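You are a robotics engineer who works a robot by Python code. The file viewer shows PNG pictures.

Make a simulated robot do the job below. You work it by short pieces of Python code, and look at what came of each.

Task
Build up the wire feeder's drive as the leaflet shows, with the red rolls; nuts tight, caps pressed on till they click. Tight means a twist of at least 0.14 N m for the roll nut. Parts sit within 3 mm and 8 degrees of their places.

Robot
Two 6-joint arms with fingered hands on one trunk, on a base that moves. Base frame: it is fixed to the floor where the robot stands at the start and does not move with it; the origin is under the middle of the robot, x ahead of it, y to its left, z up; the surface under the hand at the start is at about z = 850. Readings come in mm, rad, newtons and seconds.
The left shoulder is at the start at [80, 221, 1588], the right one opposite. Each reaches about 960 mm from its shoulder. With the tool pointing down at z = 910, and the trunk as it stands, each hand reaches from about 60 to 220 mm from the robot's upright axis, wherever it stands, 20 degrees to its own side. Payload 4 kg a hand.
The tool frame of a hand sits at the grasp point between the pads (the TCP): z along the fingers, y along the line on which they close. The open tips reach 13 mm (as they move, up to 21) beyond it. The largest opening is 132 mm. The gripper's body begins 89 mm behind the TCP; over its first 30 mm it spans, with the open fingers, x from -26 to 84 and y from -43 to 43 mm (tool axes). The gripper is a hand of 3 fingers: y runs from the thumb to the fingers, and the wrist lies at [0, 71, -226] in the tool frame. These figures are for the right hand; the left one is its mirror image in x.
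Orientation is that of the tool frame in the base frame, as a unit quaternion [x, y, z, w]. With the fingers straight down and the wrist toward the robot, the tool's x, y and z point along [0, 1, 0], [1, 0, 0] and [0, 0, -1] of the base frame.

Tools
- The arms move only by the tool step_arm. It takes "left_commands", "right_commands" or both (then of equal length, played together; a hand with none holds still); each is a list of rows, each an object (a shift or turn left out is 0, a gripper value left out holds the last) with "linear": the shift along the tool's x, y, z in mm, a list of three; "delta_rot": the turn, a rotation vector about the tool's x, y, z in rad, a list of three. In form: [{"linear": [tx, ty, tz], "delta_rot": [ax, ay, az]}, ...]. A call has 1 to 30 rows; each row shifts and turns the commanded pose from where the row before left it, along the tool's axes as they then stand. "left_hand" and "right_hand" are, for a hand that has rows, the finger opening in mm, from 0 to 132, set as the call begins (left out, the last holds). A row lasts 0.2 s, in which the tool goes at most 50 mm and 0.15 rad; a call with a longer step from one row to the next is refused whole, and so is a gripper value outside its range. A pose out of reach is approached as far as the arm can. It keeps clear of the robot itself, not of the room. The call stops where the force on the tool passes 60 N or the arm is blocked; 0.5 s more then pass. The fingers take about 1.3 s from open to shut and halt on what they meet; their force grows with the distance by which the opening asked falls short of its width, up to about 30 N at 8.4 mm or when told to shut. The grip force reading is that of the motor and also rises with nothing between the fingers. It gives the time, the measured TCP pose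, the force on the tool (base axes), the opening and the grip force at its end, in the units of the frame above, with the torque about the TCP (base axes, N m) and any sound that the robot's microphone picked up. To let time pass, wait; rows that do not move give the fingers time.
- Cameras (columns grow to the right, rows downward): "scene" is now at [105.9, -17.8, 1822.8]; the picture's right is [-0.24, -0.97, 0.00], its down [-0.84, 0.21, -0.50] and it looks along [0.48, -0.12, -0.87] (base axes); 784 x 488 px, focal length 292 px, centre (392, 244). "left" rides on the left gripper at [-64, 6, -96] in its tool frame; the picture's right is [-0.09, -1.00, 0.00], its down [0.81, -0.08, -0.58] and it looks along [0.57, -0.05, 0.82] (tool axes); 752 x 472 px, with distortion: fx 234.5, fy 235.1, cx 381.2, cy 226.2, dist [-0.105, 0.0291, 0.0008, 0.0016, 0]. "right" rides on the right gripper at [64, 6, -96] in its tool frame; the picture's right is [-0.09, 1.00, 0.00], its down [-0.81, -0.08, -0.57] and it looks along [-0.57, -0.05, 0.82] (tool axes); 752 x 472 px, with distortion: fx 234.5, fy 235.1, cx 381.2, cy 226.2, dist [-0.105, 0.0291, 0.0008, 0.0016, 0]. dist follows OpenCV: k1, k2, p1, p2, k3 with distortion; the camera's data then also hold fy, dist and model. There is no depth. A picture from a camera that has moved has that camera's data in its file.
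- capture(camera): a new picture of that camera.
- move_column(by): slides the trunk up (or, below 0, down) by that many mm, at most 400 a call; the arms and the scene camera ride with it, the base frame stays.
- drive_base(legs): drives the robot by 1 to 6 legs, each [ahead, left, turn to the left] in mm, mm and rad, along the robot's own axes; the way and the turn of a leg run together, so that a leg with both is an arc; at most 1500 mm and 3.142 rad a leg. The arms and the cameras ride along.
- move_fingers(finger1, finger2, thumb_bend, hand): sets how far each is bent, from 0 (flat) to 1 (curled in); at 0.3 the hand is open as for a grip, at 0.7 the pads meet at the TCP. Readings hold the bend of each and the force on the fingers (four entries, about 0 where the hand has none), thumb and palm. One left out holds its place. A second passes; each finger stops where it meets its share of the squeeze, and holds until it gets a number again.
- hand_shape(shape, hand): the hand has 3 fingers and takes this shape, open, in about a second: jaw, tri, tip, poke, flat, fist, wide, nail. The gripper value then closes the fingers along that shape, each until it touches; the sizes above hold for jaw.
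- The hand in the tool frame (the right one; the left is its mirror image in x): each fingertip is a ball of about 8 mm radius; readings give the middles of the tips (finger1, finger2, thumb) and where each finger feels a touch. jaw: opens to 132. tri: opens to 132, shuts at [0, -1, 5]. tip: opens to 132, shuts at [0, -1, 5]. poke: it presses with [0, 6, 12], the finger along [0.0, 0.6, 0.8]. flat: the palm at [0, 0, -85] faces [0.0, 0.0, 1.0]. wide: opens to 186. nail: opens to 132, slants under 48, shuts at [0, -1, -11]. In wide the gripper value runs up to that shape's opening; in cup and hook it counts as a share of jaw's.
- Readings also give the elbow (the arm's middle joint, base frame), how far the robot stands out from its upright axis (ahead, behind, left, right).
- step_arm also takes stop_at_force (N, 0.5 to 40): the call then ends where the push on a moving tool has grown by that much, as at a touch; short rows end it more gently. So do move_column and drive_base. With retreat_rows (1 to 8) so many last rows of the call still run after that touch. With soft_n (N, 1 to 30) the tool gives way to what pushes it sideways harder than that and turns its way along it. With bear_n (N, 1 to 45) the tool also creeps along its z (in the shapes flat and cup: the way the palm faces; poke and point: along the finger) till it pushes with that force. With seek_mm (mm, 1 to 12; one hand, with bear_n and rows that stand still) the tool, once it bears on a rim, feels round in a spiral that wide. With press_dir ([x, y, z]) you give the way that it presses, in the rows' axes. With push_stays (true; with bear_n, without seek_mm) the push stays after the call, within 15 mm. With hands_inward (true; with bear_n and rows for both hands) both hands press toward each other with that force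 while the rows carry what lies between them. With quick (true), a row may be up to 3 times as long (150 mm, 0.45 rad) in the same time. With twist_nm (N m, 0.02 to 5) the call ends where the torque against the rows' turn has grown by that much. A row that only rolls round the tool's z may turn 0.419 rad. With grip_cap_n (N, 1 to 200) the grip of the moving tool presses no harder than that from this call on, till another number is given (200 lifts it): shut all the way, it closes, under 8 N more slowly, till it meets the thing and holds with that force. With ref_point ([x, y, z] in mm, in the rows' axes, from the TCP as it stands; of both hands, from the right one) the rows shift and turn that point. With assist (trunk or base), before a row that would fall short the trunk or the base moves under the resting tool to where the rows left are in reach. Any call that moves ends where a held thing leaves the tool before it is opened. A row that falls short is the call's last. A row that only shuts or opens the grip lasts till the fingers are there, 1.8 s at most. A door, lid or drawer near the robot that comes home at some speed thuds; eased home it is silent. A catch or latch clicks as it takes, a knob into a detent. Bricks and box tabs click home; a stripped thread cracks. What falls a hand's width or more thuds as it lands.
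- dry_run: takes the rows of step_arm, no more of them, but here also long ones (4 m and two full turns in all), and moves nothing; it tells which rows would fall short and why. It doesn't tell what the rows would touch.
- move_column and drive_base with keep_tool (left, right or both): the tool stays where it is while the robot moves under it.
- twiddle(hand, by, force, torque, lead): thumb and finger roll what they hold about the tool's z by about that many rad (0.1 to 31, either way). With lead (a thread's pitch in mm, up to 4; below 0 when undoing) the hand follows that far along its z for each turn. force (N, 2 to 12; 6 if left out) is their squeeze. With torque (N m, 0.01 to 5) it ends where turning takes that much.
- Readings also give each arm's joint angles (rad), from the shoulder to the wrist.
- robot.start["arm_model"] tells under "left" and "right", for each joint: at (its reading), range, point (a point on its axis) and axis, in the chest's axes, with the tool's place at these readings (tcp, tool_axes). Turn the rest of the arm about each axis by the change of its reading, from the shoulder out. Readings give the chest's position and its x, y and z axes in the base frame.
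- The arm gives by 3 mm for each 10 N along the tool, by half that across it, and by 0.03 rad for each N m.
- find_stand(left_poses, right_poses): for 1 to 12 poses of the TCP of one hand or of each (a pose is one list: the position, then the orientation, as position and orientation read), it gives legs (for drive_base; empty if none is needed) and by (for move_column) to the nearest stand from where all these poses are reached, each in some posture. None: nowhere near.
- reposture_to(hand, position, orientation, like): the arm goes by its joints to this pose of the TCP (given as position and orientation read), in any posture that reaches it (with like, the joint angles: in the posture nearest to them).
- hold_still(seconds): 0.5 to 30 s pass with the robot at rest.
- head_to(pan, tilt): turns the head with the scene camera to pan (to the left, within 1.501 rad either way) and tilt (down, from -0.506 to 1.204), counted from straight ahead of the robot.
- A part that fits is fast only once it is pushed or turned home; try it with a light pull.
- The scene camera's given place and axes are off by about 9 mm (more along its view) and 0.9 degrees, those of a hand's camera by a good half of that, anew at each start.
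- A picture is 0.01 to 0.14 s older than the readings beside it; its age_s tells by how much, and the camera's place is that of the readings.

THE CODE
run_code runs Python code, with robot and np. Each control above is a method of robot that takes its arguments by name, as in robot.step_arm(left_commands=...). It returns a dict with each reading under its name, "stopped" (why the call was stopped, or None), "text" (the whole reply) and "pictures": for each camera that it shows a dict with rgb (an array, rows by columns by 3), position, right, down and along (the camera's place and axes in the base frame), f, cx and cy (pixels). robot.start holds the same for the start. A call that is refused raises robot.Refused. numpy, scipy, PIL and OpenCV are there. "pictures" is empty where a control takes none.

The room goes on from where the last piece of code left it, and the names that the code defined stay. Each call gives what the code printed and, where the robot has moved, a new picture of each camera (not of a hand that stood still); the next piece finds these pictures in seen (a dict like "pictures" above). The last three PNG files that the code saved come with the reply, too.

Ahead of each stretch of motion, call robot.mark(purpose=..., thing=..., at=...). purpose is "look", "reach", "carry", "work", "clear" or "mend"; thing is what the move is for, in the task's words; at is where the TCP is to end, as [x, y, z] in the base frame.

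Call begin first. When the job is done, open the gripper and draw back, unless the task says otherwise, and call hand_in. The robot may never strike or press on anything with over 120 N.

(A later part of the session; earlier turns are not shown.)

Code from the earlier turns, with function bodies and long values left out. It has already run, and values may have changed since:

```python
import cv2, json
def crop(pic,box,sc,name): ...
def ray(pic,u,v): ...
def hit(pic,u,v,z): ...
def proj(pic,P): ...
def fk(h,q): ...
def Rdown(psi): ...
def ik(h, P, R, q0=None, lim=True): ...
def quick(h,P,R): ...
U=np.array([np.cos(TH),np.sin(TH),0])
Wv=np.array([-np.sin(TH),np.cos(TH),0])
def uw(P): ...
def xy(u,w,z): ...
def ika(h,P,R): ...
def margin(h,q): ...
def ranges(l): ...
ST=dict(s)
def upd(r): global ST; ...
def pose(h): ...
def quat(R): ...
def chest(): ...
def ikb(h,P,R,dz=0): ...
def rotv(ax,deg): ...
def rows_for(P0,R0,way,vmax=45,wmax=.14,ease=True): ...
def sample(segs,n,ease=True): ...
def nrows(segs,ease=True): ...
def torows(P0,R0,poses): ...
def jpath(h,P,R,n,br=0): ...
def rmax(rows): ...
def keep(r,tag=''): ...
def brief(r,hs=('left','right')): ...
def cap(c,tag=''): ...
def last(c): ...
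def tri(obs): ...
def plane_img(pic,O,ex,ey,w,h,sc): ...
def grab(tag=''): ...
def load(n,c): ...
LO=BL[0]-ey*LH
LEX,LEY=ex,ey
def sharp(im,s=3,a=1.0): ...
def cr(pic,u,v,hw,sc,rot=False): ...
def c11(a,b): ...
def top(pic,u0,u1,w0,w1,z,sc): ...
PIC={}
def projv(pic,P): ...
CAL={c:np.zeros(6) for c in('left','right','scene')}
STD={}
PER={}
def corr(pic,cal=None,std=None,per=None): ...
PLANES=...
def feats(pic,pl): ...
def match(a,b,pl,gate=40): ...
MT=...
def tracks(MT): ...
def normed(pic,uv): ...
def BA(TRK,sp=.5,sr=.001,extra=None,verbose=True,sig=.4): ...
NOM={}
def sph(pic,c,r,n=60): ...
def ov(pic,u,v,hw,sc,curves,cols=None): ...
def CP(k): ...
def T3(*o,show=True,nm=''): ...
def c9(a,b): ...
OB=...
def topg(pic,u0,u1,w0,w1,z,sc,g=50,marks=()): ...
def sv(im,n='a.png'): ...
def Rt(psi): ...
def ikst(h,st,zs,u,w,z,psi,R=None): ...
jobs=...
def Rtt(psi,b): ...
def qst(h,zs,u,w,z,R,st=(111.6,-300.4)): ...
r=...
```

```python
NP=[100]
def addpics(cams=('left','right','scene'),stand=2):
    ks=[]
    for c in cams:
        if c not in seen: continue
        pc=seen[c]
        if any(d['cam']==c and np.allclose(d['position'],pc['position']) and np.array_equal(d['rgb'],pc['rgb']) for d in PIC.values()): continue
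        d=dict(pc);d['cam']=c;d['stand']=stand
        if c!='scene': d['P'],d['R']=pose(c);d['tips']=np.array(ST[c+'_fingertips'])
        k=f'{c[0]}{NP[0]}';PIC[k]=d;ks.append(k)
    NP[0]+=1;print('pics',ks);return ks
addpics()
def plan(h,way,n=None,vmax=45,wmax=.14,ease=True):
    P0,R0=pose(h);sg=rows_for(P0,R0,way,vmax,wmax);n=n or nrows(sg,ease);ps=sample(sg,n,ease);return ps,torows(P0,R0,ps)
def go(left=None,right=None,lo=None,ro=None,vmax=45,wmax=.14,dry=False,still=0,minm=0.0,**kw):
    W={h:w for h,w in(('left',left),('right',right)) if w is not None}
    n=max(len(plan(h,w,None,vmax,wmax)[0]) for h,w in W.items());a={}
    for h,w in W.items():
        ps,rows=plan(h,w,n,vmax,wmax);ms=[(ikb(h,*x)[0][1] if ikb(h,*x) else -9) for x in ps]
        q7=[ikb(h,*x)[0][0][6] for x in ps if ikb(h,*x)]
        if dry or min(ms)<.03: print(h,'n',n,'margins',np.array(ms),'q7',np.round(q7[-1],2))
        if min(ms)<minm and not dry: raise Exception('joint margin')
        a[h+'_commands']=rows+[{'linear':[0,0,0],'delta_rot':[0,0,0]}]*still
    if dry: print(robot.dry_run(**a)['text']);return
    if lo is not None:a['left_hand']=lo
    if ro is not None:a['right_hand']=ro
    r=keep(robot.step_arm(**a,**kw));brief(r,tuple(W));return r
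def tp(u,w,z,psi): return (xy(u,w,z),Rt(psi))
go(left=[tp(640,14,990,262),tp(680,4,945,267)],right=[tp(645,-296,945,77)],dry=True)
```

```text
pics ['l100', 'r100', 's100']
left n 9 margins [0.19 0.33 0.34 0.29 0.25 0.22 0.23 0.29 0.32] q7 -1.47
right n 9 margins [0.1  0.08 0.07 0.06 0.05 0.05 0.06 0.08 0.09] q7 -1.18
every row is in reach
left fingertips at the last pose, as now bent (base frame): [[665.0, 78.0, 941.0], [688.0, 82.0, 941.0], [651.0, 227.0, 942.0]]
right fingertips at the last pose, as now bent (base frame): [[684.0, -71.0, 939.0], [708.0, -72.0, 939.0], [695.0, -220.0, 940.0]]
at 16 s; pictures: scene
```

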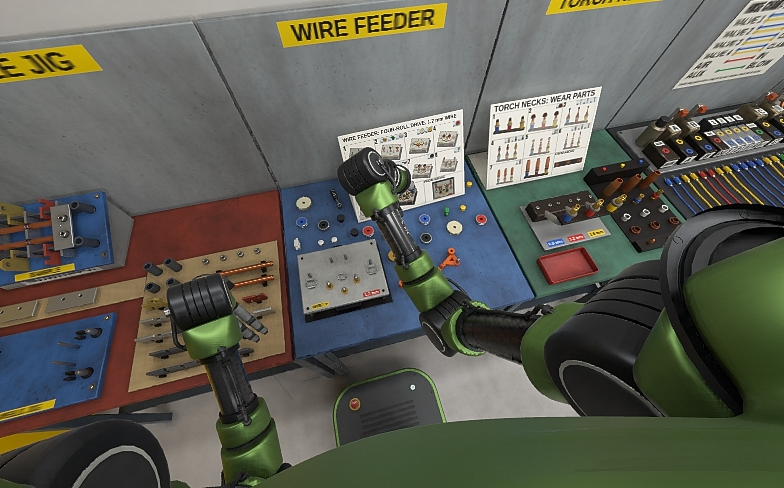

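```python
robot.mark(purpose='reach',thing='brass wire guide',at=xy(645,-296,873).tolist())
r=go(right=[tp(645,-296,935,77)],ro=40);print(r['right_fingertips'],r['right_bend'])
```

```text
stopped: None | t 17.4 | chest [75.3, -156.8, 1497.6]
right [ 696.4 -144.7  934.8] uw [ 647.04 -295.39  934.8 ] psi 89.7 tilt 0.3 F [0.4, 0.9, 0.1] T [-0.01, 0.03, -0.02] open 40.6 grip 0.1
  > right joints allow a turn about the tool's z of: [0.175, -1.745]
[[11.7, 28.0, 4.5], [-11.9, 28.5, 5.4], [0.0, -26.6, 2.8]] [0.58, 0.58, 0.58]
at 17 s; pictures: scene, right
```

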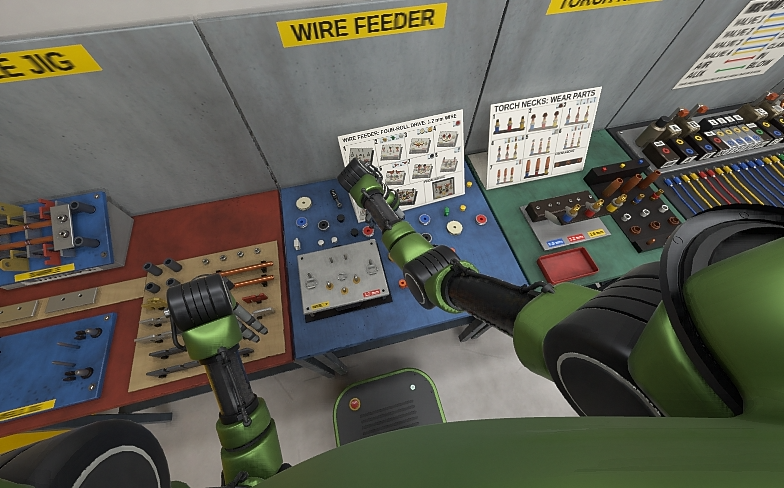

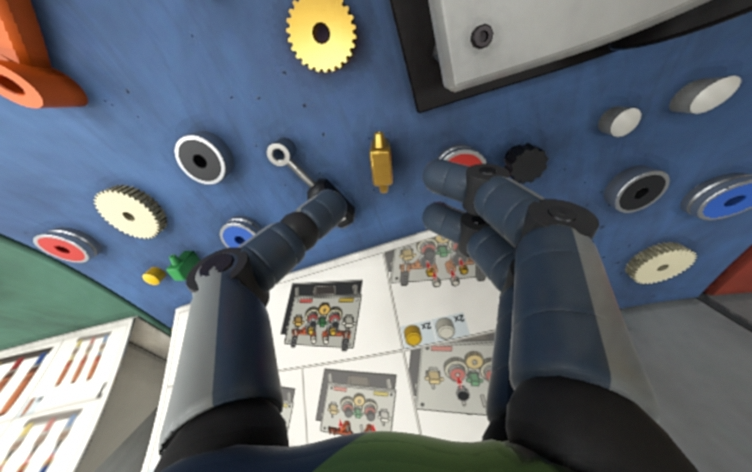

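```python
ks=addpics()
PLANES['plate']=(xy(610,10,928),-Wv,-U,270,210,2.5)
def addmatch(new,old,pls=('table','plate','leaf')):
    global MT
    for a in new:
        for b in old:
            if a==b or PIC[b]['cam']=='scene' and PIC[a]['cam']=='scene' and np.linalg.norm(PIC[a]['position']-PIC[b]['position'])<30: continue
            for pl in pls:
                m=match(a,b,pl,15);MT+=m[:60] if len(m)<=60 else [m[i] for i in np.linspace(0,len(m)-1,60).astype(int)]
addmatch(['l100','r100','s100'],['l9','l11','r7','r9','r11','s11']);addmatch(['r101'],['l100','r100','s100','l9','r7','r11']);addmatch(['l100'],['r100','s100'])
REF=2
TRK=tracks(MT);X=BA(TRK,sp=.7)
def toolcam(h):
    sg=1 if h=='right' else -1
    al=np.array([-.5725*sg,-.054,.818]);rt=np.array([-.092,.9957*sg,0]);al/=np.linalg.norm(al);rt-=al*(al@rt);rt/=np.linalg.norm(rt)
    return corr(dict(NOM[h],position=np.array([64.*sg,6,-96]),right=rt,down=np.cross(al,rt),along=al),std=np.zeros(3))
tc=toolcam('right')
def hitp(pic,u,v,ax,val):
    o,d=ray(pic,u,v);return o+d*(val-o[ax])/d[ax]
for nm,u,v,x in[('f1 pip',560,215,22),('f1 dip',486,173,20),('f1 tip',442,177,12),('th pip',217,265,10),('th dip',303,232,8),('th tip',332,205,0)]:print(nm,hitp(tc,u,v,0,x))
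for k in('r100','r101'):
    p=PIC[k];print(p['R'].T@(p['position']-p['P']))
sv(np.hstack([cr(PIC['r101'],381,162,40,8),cr(PIC['r100'],386,60,40,8),cr(PIC['r100'],615,88,40,8)]))
sv(sharp(plane_img(CP('r101'),LO+LEX*5+LEY*200,LEX,LEY,260,100,7),6,1),'b.png')
```

```text
pics ['l101', 'r101', 's101']
median px 0.10619458689163615 2686
left [-0.63 -3.44  7.81] [ 0.68  0.47 -0.02] +- [1.89 1.89 1.59] [0.1  0.13 0.14]
right [ 0.06  6.41 -1.59] [-0.8   0.05 -0.1 ] +- [1.83 1.64 1.57] [0.11 0.13 0.12]
scene [-1.63  1.42 -4.77] [-0.85  0.58  0.27] +- [2.21 2.1  2.4 ] [0.11 0.12 0.14]
{0: (array([ 0.4 , -1.59]), np.float64(-0.04009720587382672)), 1: (array([0.23, 0.63]), np.float64(-0.062063835836042566)), 2: (array([0., 0.]), np.float64(0.0))}
l100 [0.16 0.06 0.24] [-0.07 -0.06  0.08] 261 0.14
l11 [0.24 0.28 0.54] [0.04 0.03 0.05] 391 0.13
l7 [ 0.21 -0.06 -0.74] [ 0.06 -0.02 -0.01] 292 0.13
l9 [-0.56 -0.41 -0.5 ] [-0.    0.06 -0.11] 615 0.12
r100 [ 0.03  0.45 -0.17] [ 0.01 -0.   -0.04] 297 0.15
r101 [-0.14 -0.43  0.11] [ 0.01  0.01 -0.01] 133 0.11
r11 [-0.41  0.   -1.04] [0.04 0.04 0.06] 639 0.1
r7 [0.12 0.17 1.04] [-0.06 -0.03  0.02] 647 0.12
r9 [ 0.46 -0.16  0.45] [-0.01 -0.04 -0.03] 757 0.1
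s0 [-0.33 -0.12  0.01] [ 0.01  0.02 -0.01] 1027 0.09
s100 [-0.05 -0.07  0.51] [-0.01  0.02 -0.02] 312 0.17
s11 [-0.29  0.1  -0.  ] [ 0.01 -0.03  0.01] 1037 0.09
s9 [ 0.57  0.19 -0.45] [-0.01  0.01  0.01] 962 0.08
f1 pip [ 22.    51.59 -49.56]
f1 dip [ 20.    43.57 -15.28]
f1 tip [12.   29.91  0.96]
th pip [ 10.   -55.15 -47.52]
th dip [  8.   -29.71 -29.34]
th tip [  0.   -25.64   3.77]
[ 62.93   6.22 -95.54]
[ 64.73   6.63 -95.7 ]
at 17 s; pictures: a.png, b.png
```

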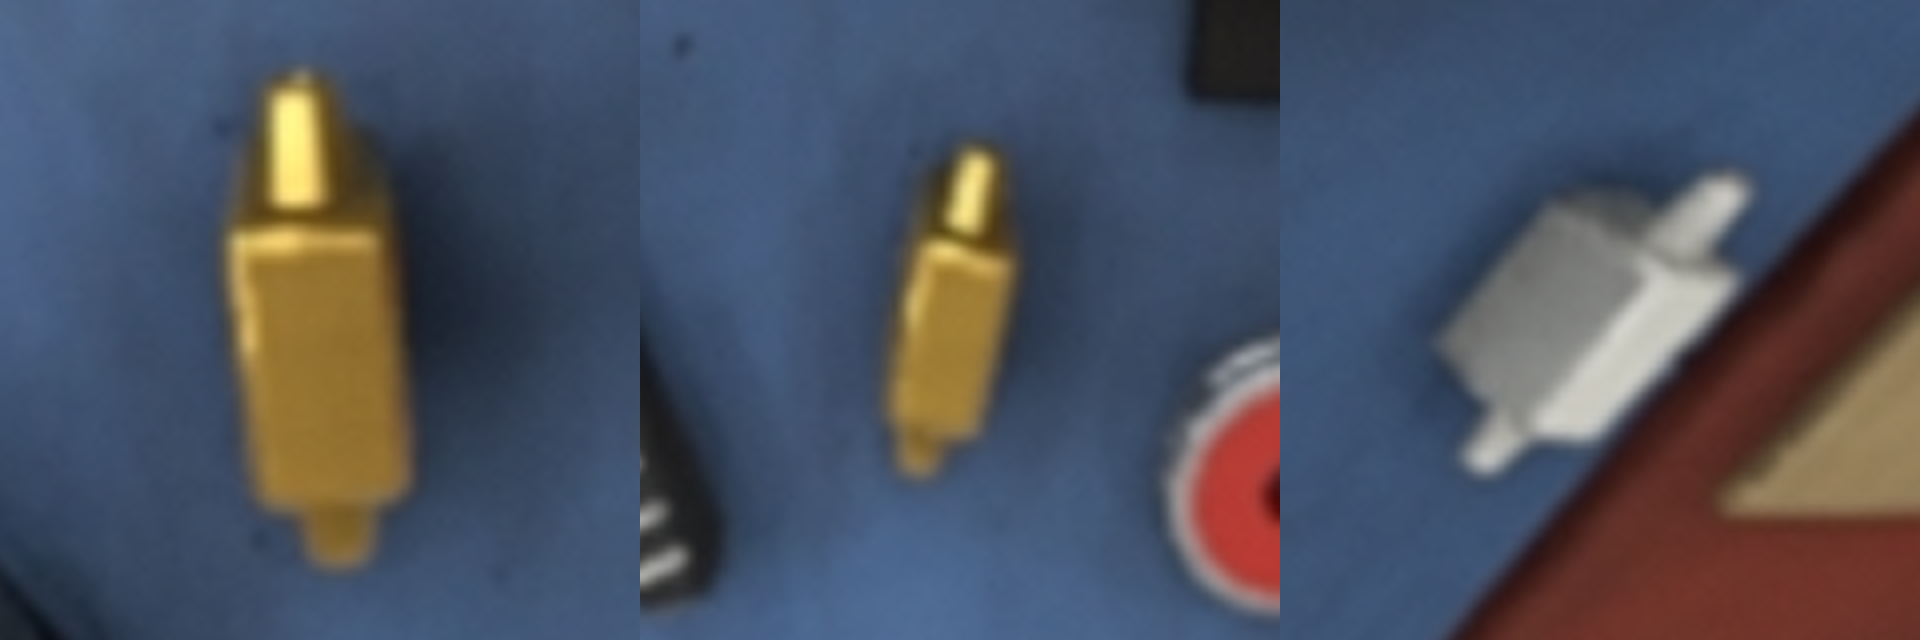

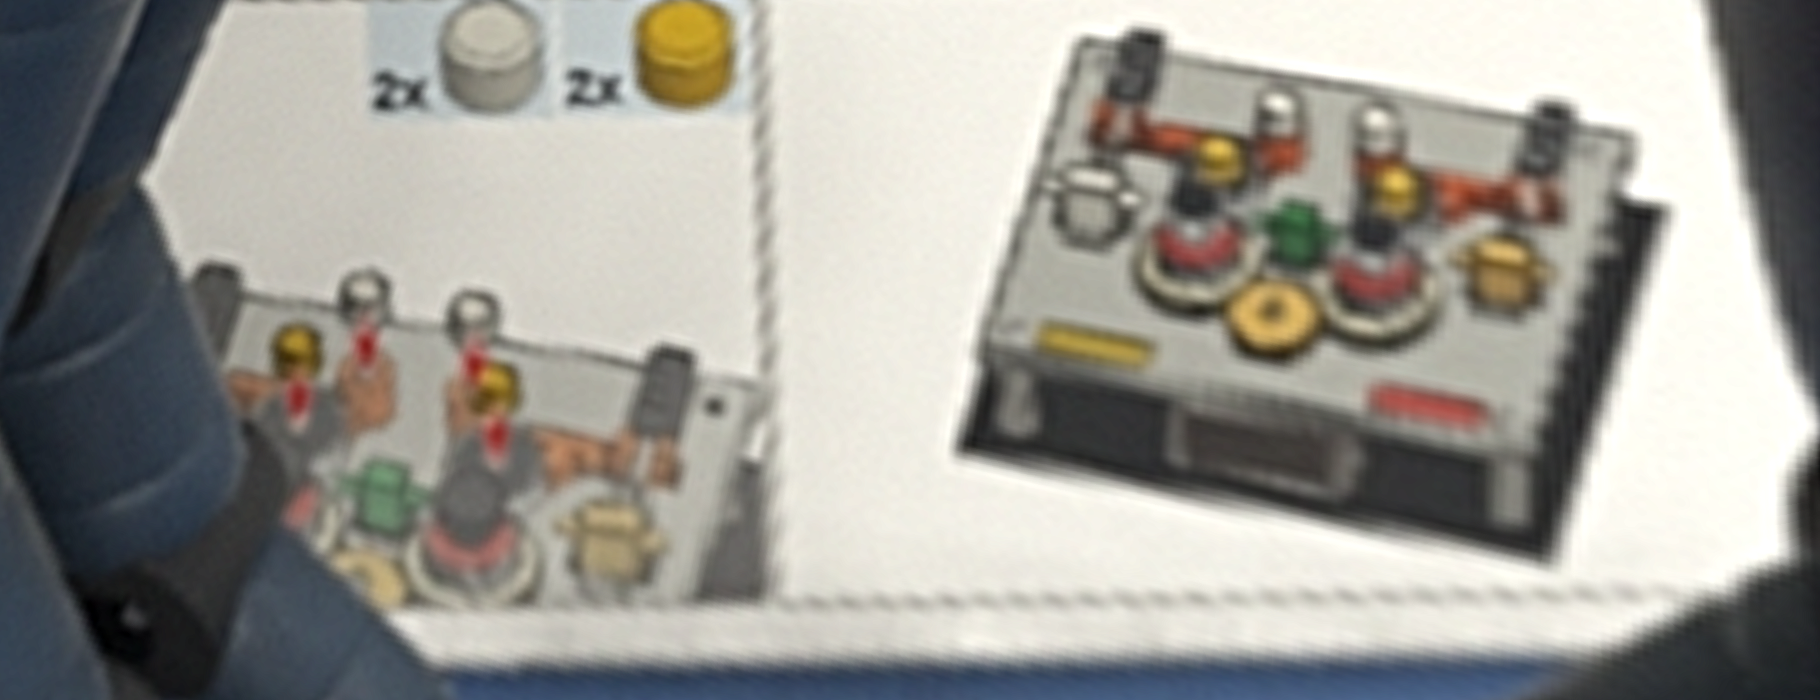

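```python
def cp(k,u,v,hw,sc,a,b): return (k,u-hw+a/sc,v-hw+b/sc)
A=[(228,236),(385,235),(257,505),(412,495)];B=[(285,245),(375,258),(248,425),(340,438)]
Cn=[T3(cp('r101',381,162,40,8,*a),cp('r100',386,60,40,8,*b)) for a,b in zip(A,B)]
def box(u,w,z0,yaw,L,W,H):
    c=xy(u,w,z0);a=Rt(yaw)[:,1];b=Rt(yaw+90)[:,1];o=[]
    for h in(0,H):o.append([c+a*i*L/2+b*j*W/2+[0,0,h] for i,j in[(-1,-1),(-1,1),(1,1),(1,-1),(-1,-1)]])
    return o+[[o[0][i],o[1][i]] for i in range(4)]
def views(P,ks,curves,hwmm=35,px=450,cols=None):
    ims=[]
    for k in ks:
        p=CP(k) if isinstance(k,str) else k;u,v=projv(p,P)[0];hw=hwmm*p['f']/((P-p['position'])@p['along']);hw=max(hw,12)
        im=ov(p,u,v,hw,px/2/hw+1e-6,curves,cols or [(255,0,255)]*99)[:px,:px].copy()
        if isinstance(k,str):cv2.putText(im,k,(3,15),0,.5,(255,255,0),1)
        ims.append(im)
    return np.hstack(ims)
c=uw(np.mean(Cn,0));print(c)
b1=box(c[0],c[1],851,-13,25,13,c[2]-851);b2=box(680,2,851,-3,25,13,c[2]-851)
sv(np.vstack([views(xy(c[0],c[1],865),['r101','r100','r7','l9'],b1),views(xy(680,2,865),['r100','l100','r7','l9'],b2)]))
```

```text
[ 632.87 -298.44  887.72] [0.14, 0.14]
 [ 637.09 -286.45  883.78] [0.78, 0.78]
 [ 656.73 -304.27  886.53] [0.34, 0.34]
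 [ 658.64 -290.95  888.36] [0.16, 0.16]
[ 646.33 -295.03  886.6 ]
at 17 s; pictures: a.png
```

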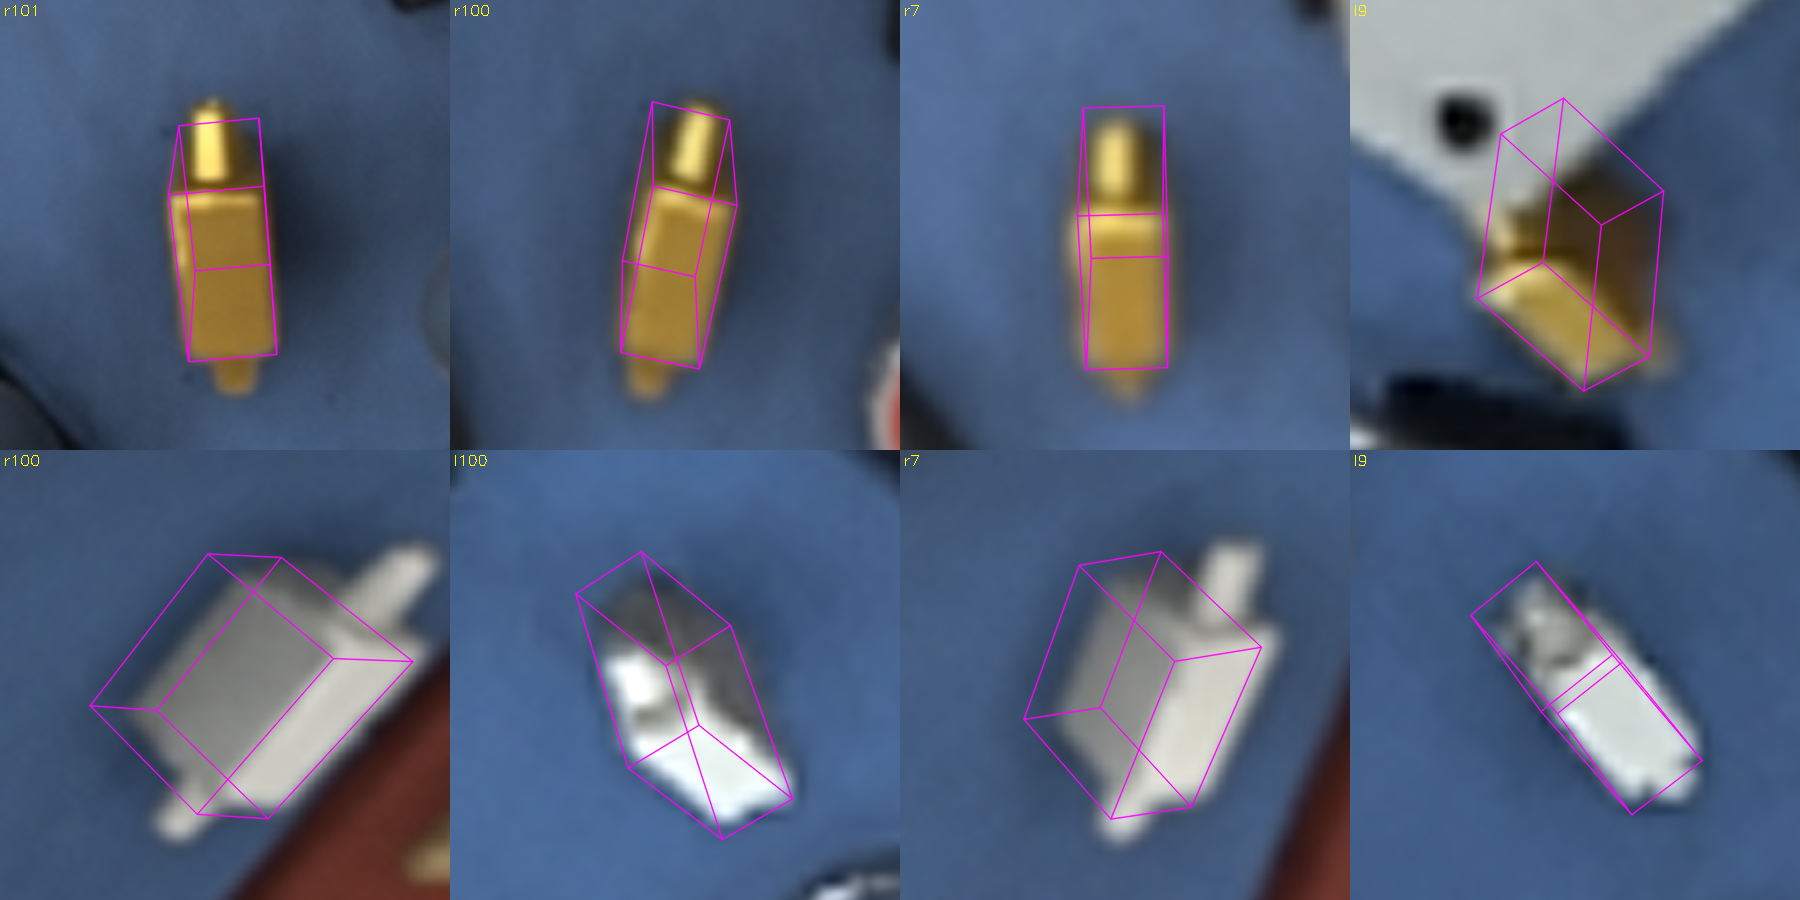

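```python
def circ(c,r,n=40,R=np.eye(3)):
    t=np.linspace(0,2*np.pi,n);return np.array(c)+(np.c_[np.cos(t),np.sin(t),0*t]*r)@R.T
def cyl(u,w,z0,z1,r,r1=None): return [circ(xy(u,w,z0),r),circ(xy(u,w,z1),r1 or r),[xy(u,w,z0),xy(u,w,z1)]]
for k,o in OB.items():
    if k in('scrNL','scrFL','scrFR','redA','blackL'):T3(*o,nm=k)
ZP=929
c1=cyl(523,-37.5,ZP,950,3,2)+box(500,-37.5,ZP,90,25,14,5)
c2=cyl(523,-218.5,ZP,950,3,2)+box(500,-218.5,ZP,90,25,14,5)
c3=cyl(479.5,-88.5,ZP,963,4,3)+cyl(455,-128,ZP,947,4,3)+cyl(479.5,-167.5,ZP,963,4,3)+box(500,-128,ZP,90,18,14,5)
sv(np.vstack([views(xy(512,-37.5,937),['l11','l100','l9','l7'],c1,28),views(xy(512,-218.5,937),['l11','l100','l9','l7'],c2,28),views(xy(480,-128,937),['l11','l100','l9','l7'],c3,55)]))
```

```text
scrNL [429.02 -19.14 921.64] [0.06, 0.06]
scrFL [590.46 -17.8  928.67] [0.51, 0.71, 1.2]
scrFR [ 591.21 -236.16  927.2 ] [1.17, 0.53, 1.56]
redA [ 675.59 -239.62  869.97] [0.37, 0.06, 0.41, 0.36]
blackL [736.38 -92.68 871.47] [0.76, 0.72, 0.42, 0.26]
at 17 s; pictures: a.png
```

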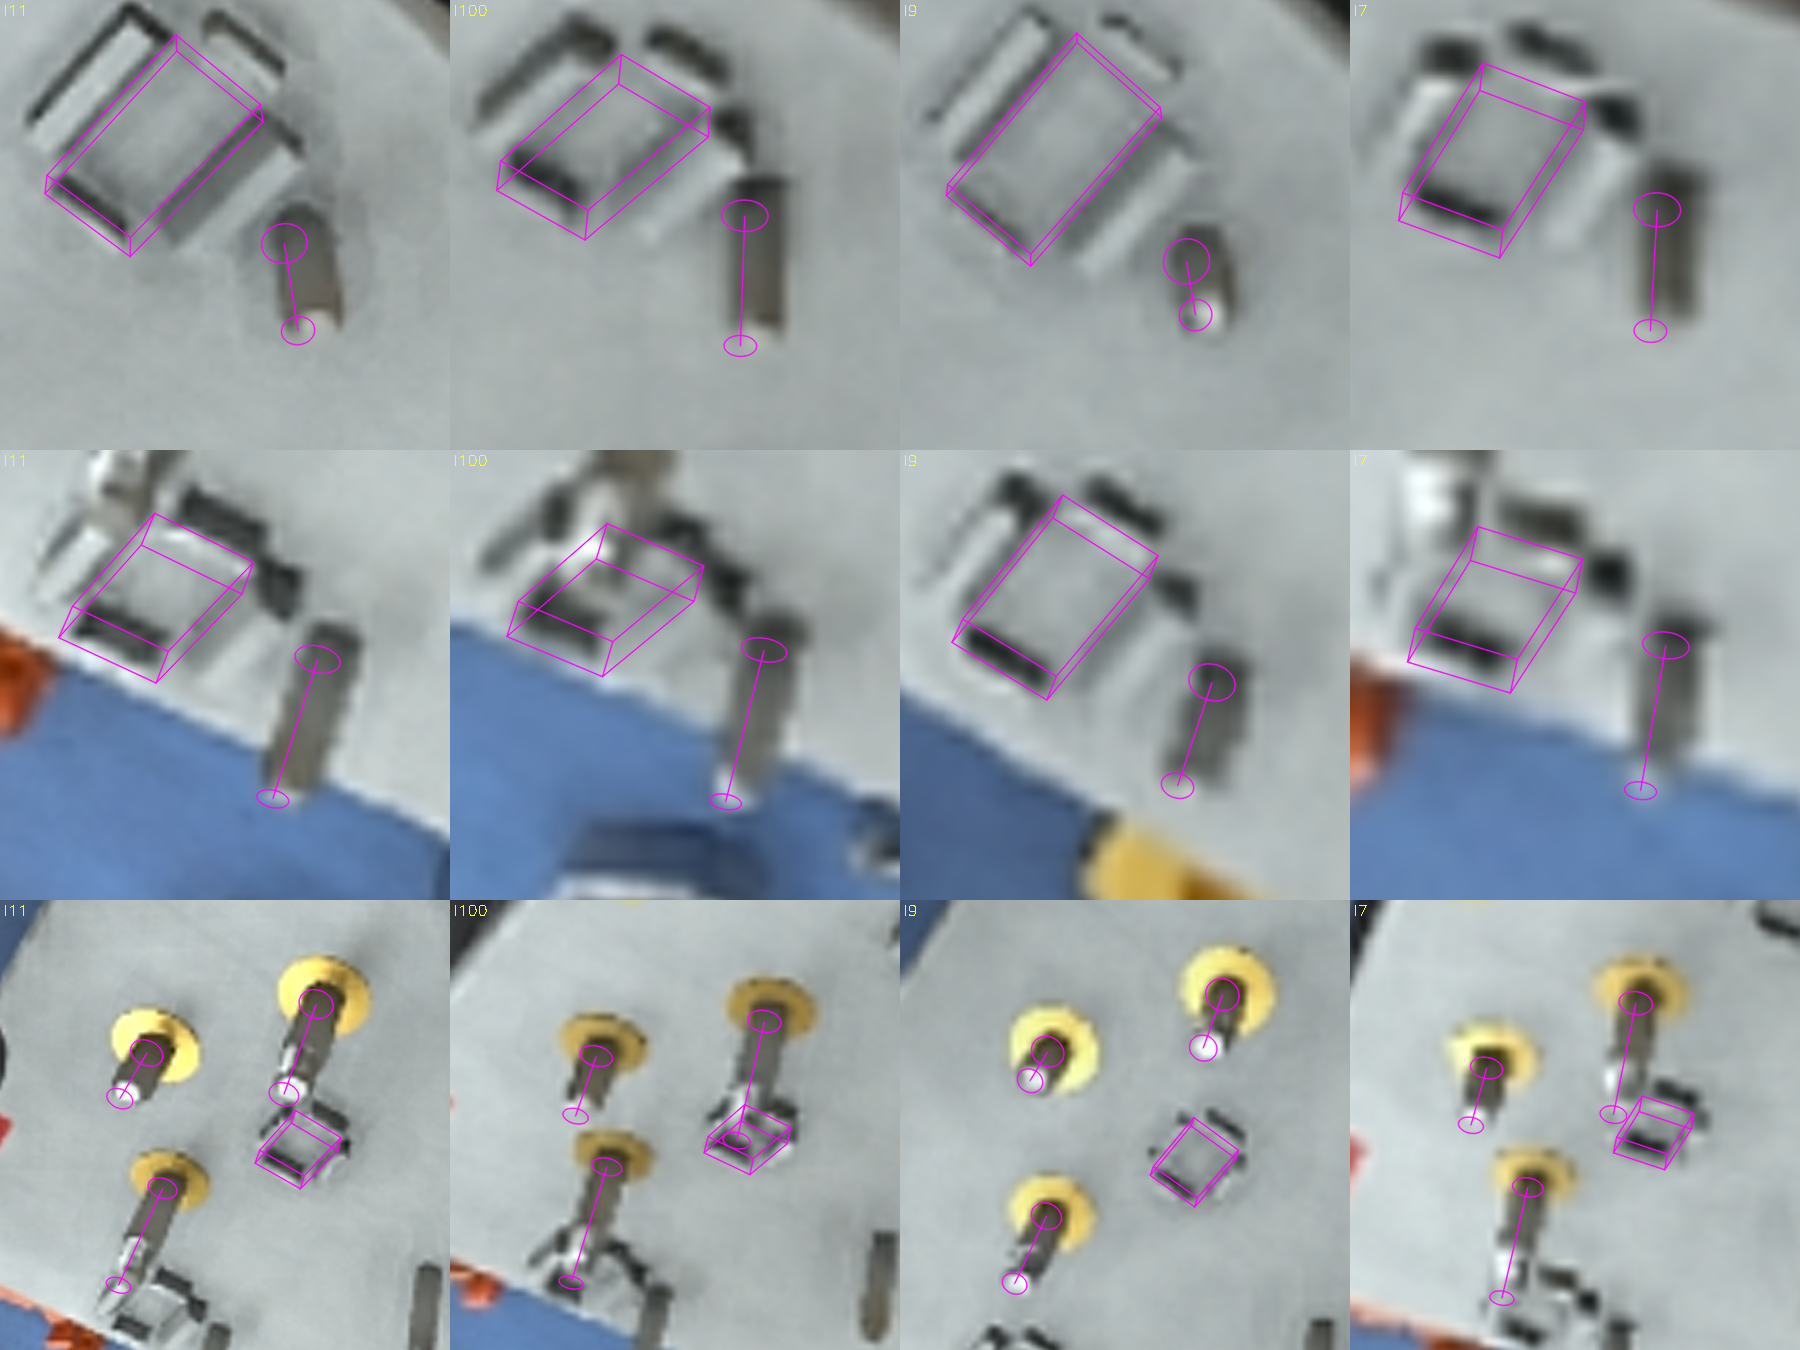

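```python
Z0=[{'linear':[0,0,0],'delta_rot':[0,0,0]}]
def grip(h,o,cap=None,n=1,**kw):
    a={h+'_commands':Z0*n,h+'_hand':o}
    if cap:a['grip_cap_n']=cap
    r=keep(robot.step_arm(**a,**kw));brief(r,(h,));print('  tips',r[h+'_fingertips'],'ff',r[h+'_finger forces'],[(k,v) for k,v in r.items() if 'touch' in k]);return r
r=go(right=[tp(646.5,-295,887,77.5)],ro=30,vmax=20)
r=grip('right',0,15)
```

```text
stopped: None | t 18.6 | chest [75.8, -156.3, 1497.1]
right [ 696.3 -145.3  887.4] uw [ 646.81 -295.95  887.4 ] psi 90.1 tilt 0.4 F [-0.2, -0.2, -0.1] T [0.0, 0.04, -0.01] open 31.1 grip 0.1
  > right joints allow a turn about the tool's z of: [4.189, -1.745]
stopped: None | t 20.2 | chest [75.3, -156.5, 1497.9]
right [ 695.8 -144.   888.6] uw [ 646.61 -294.57  888.6 ] psi 90.1 tilt 0.3 F [0.1, -0.9, 4.0] T [-0.02, -0.02, -0.03] open 9.8 grip 10.0
  > right joints allow a turn about the tool's z of: [4.189, -1.745]
  tips [[10.9, 10.2, 2.9], [-12.1, 9.4, 2.9], [-0.5, -7.0, 0.8]] ff [3.6, 6.8, 0.0, 0.1, 9.1, 0.1] [('right_touch', [[7.8, 8.3, 11.7], [-9.3, 6.9, 9.4], [-4.9, -7.3, 10.4]])]
at 20 s; pictures: scene, right
```

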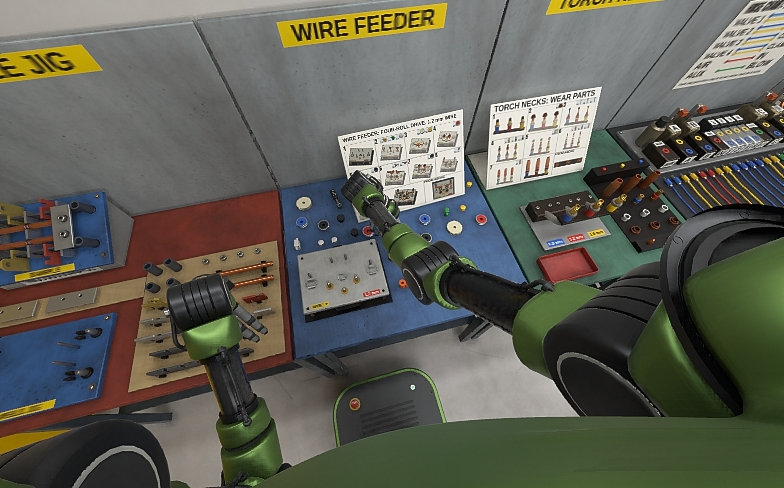

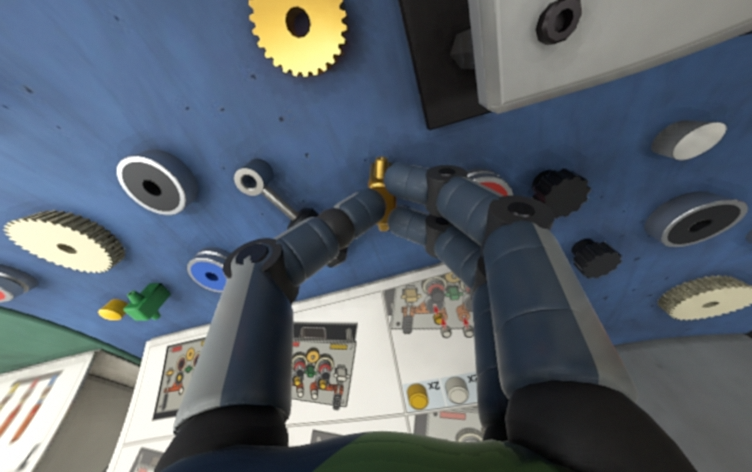

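```python
ks=addpics()
addmatch(['r102'],['r101','r100','l9','r7','r11'])
TRK=tracks(MT);X=BA(TRK,sp=.7,verbose=False);print(CAL,PER['r102'])
p=CP('r102');P,R=pose('right');tc=dict(toolcam('right'),rgb=p['rgb'])
b1=box(646.4,-295,857,-13,24.5,13,30)
im1=ov(p,381,192,55,8,b1,[(255,0,255)]*9)
im2=ov(tc,381,192,55,8,[sph(tc,t,8) for t in ST['right_fingertips']]+[[t] for t in ST['right_touch']])
sv(np.hstack([im1,im2]))
```

```text
pics ['l102', 'r102', 's102']
{'left': array([-0.42, -3.18,  8.09,  0.01,  0.01, -0.  ]), 'right': array([-0.09,  6.46, -1.27, -0.01,  0.  , -0.  ]), 'scene': array([-1.57,  1.25, -4.49, -0.01,  0.01,  0.  ])} [-0.27 -0.32 -0.08  0.    0.    0.  ]
at 20 s; pictures: a.png
```

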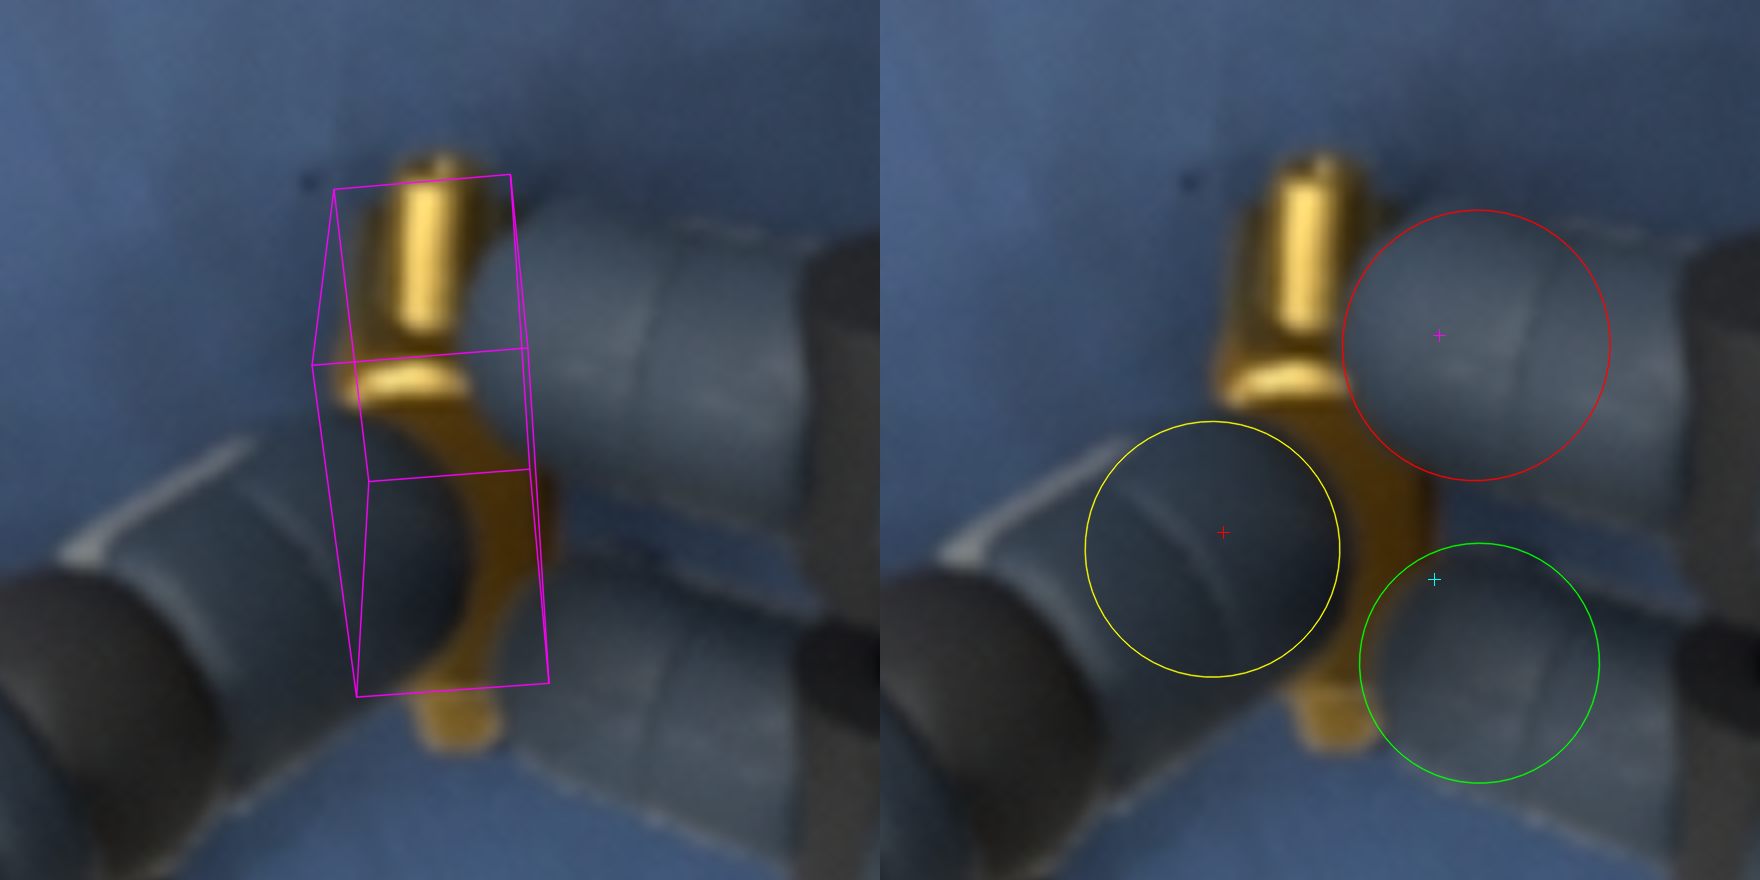

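```python
def BA(TRK,sp=.7,sr=.001,anch=(),verbose=True,sig=.4,its=5):
    # anch: (observations, z, sigma)
    n0=len(TRK);TRK=TRK+[a[0] for a in anch]
    ks=sorted({o[0] for t in TRK for o in t});ki={k:i for i,k in enumerate(ks)}
    ti=np.array([i for i,t in enumerate(TRK) for o in t]);pi=np.array([ki[o[0]] for t in TRK for o in t]);uv=np.array([o[1:3] for t in TRK for o in t])
    nd=np.zeros((len(uv),3))
    for k in ks: nd[pi==ki[k]]=normed(PIC[k],uv[pi==ki[k]])
    nd/=np.linalg.norm(nd,axis=1)[:,None]
    sts=sorted({PIC[k]['stand'] for k in ks}-{REF});cams=['left','right','scene']
    pr=np.r_[[4,4,8],[.009]*3,[4,4,8],[.009]*3,[6,6,12],[.015]*3,[1,1,.001]*len(sts),([sp]*3+[sr]*3)*len(ks)]
    def unpack(x):
        x=x*pr;cal={c:x[6*i:6*i+6] for i,c in enumerate(cams)};sd={t:x[18+3*i:21+3*i] for i,t in enumerate(sts)};sd[REF]=np.zeros(3);o=18+3*len(sts)
        return cal,sd,{k:x[o+6*i:o+6*i+6] for i,k in enumerate(ks)}
    wt=np.ones(len(uv));rng=np.full(len(uv),500.);cache={}
    def geo(x):
        cal,sd,per=unpack(x);ps=[]
        for k in ks:
            a=(cal[PIC[k]['cam']],sd[PIC[k]['stand']],per[k]);key=(k,np.concatenate(a).tobytes())
            if key not in cache:
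                p=corr(PIC[k],*a);cache[key]=(p['position'],np.stack([p['right'],p['down'],p['along']],1))
            ps.append(cache[key])
        O=np.array([p[0] for p in ps])[pi];A=np.array([p[1] for p in ps])[pi]
        d=np.einsum('nij,nj->ni',A,nd);M=(np.eye(3)-d[:,:,None]*d[:,None])*((wt/rng*500)**2)[:,None,None]
        S=np.add.reduceat(M,st);b=np.add.reduceat(np.einsum('nij,nj->ni',M,O),st)
        X=np.linalg.solve(S+1e-12*np.eye(3),b[...,None])[...,0];v=X[ti]-O;L=np.linalg.norm(v,axis=1)
        return np.cross(d,v/L[:,None])*250,X,L,cal
    st=np.r_[0,np.nonzero(np.diff(ti))[0]+1]
    def f(x):
        e,X,L,cal=geo(x);return np.r_[(e*wt[:,None]).ravel()/sig,x,[(X[n0+i,2]-a[1])/a[2] for i,a in enumerate(anch)],EXTRA(cal)]
    x=np.r_[np.concatenate([CAL[c] for c in cams]),np.zeros(3*len(sts)),np.concatenate([PER.get(k,np.zeros(6)) for k in ks])]/pr
    for it in range(its):
        e,X,L,_=geo(x);en=np.linalg.norm(e,axis=1);rng=np.maximum(L,50);wt=1/np.sqrt(1+(en/(.6 if it>1 else 2))**2)
        r0=f(x);J=np.stack([(f(x+1e-3*e)-r0)/1e-3 for e in np.eye(len(x))],1);x=x-np.linalg.solve(J.T@J,J.T@r0)
    e,X,L,_=geo(x);en=np.linalg.norm(e,axis=1)
    sdv=np.sqrt(np.diag(np.linalg.inv(J.T@J)))*pr
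    cal,sd,per=unpack(x);CAL.update(cal);STD.update(sd);PER.update(per)
    print('median px',np.median(en),len(TRK),'anch',[uw(X[n0+i]) for i in range(len(anch))])
    for i,c in enumerate(cams):print(c,cal[c][:3],np.degrees(cal[c][3:]),'+-',sdv[6*i:6*i+3],np.degrees(sdv[6*i+3:6*i+6]),'| in tool',toolcam(c)['position'] if c!='scene' else '')
    for k in (ks if verbose is True else verbose or []):
        if k in ki:print(k,per[k][:3],np.degrees(per[k][3:]),(pi==ki[k]).sum(),round(np.median(en[pi==ki[k]]),2))
    return X
EXTRA=lambda cal:[]
ANCH=[([cp('r101',381,162,40,8,*a),cp('r100',386,60,40,8,*b)],879,2.) for a,b in zip(A,B)]
X=BA(TRK,anch=ANCH)
```

```text
median px 0.10709352974102912 2798 anch [array([ 635.  , -296.93,  881.17]), array([ 639.97, -285.15,  877.29]), array([ 658.88, -302.84,  879.89]), array([ 661.18, -289.42,  881.68])]
left [ 2.17 -6.64 12.02] [ 0.69  0.44 -0.07] +- [2.03 1.7  1.55] [0.1  0.14 0.15] | in tool [-62.72   3.69 -82.35]
right [1.76 3.71 3.22] [-0.76  0.04 -0.14] +- [1.99 1.42 1.33] [0.11 0.13 0.13] | in tool [ 58.97   7.3  -95.5 ]
scene [-4.22  1.7  -0.51] [-0.9   0.63  0.24] +- [2.43 2.19 2.37] [0.12 0.12 0.16] | in tool 
l100 [-0.17  0.05  0.28] [-0.08 -0.06  0.09] 260 0.13
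l11 [0.3  0.39 0.55] [0.04 0.03 0.04] 389 0.13
l7 [ 0.25 -0.17 -0.64] [ 0.04 -0.03 -0.02] 292 0.13
l9 [-0.46 -0.22 -0.38] [-0.01  0.05 -0.11] 614 0.12
r100 [-0.45  0.28 -0.33] [ 0.01  0.02 -0.03] 325 0.16
r101 [0.68 0.12 0.11] [-0.   -0.03 -0.05] 209 0.13
r102 [ 0.3  -0.17 -0.13] [ 0.01 -0.    0.06] 163 0.1
r11 [-0.63 -0.13 -1.31] [0.04 0.06 0.05] 662 0.1
r7 [-0.1  -0.08  1.  ] [-0.07 -0.02  0.01] 645 0.13
r9 [ 0.34 -0.2   0.36] [-0.01 -0.03 -0.04] 754 0.1
s0 [-0.33 -0.16  0.06] [ 0.    0.01 -0.01] 1025 0.09
s100 [-0.17 -0.07  0.5 ] [-0.02  0.02 -0.01] 312 0.17
s11 [-0.22  0.1  -0.13] [ 0.02 -0.03  0.01] 1037 0.09
s9 [ 0.65  0.27 -0.45] [-0.    0.    0.01] 961 0.08
at 20 s; pictures: none, as the robot has not moved
```

```python
def tipov(k,hw=55,sc=8,extra=[],ctr=None):
    p=PIC[k];tc=dict(toolcam(p['cam']),rgb=p['rgb']);u,v=projv(tc,np.array([0,0,5.]) if ctr is None else np.array(ctr,float))[0]
    return ov(tc,u,v,hw,sc,[sph(tc,t,8) for t in p['tips']]+extra,[(255,255,0)]*3+[(255,0,255)]*40)
b1=box(648.7,-293.6,850,-13,24,13,29)
sv(np.hstack([tipov('r101',80,5.5),tipov('r102')]));sv(views(xy(648.7,-293.6,865),['r102','r101','r100','l9'],b1),'b.png')
```

```text
at 20 s; pictures: a.png, b.png
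```

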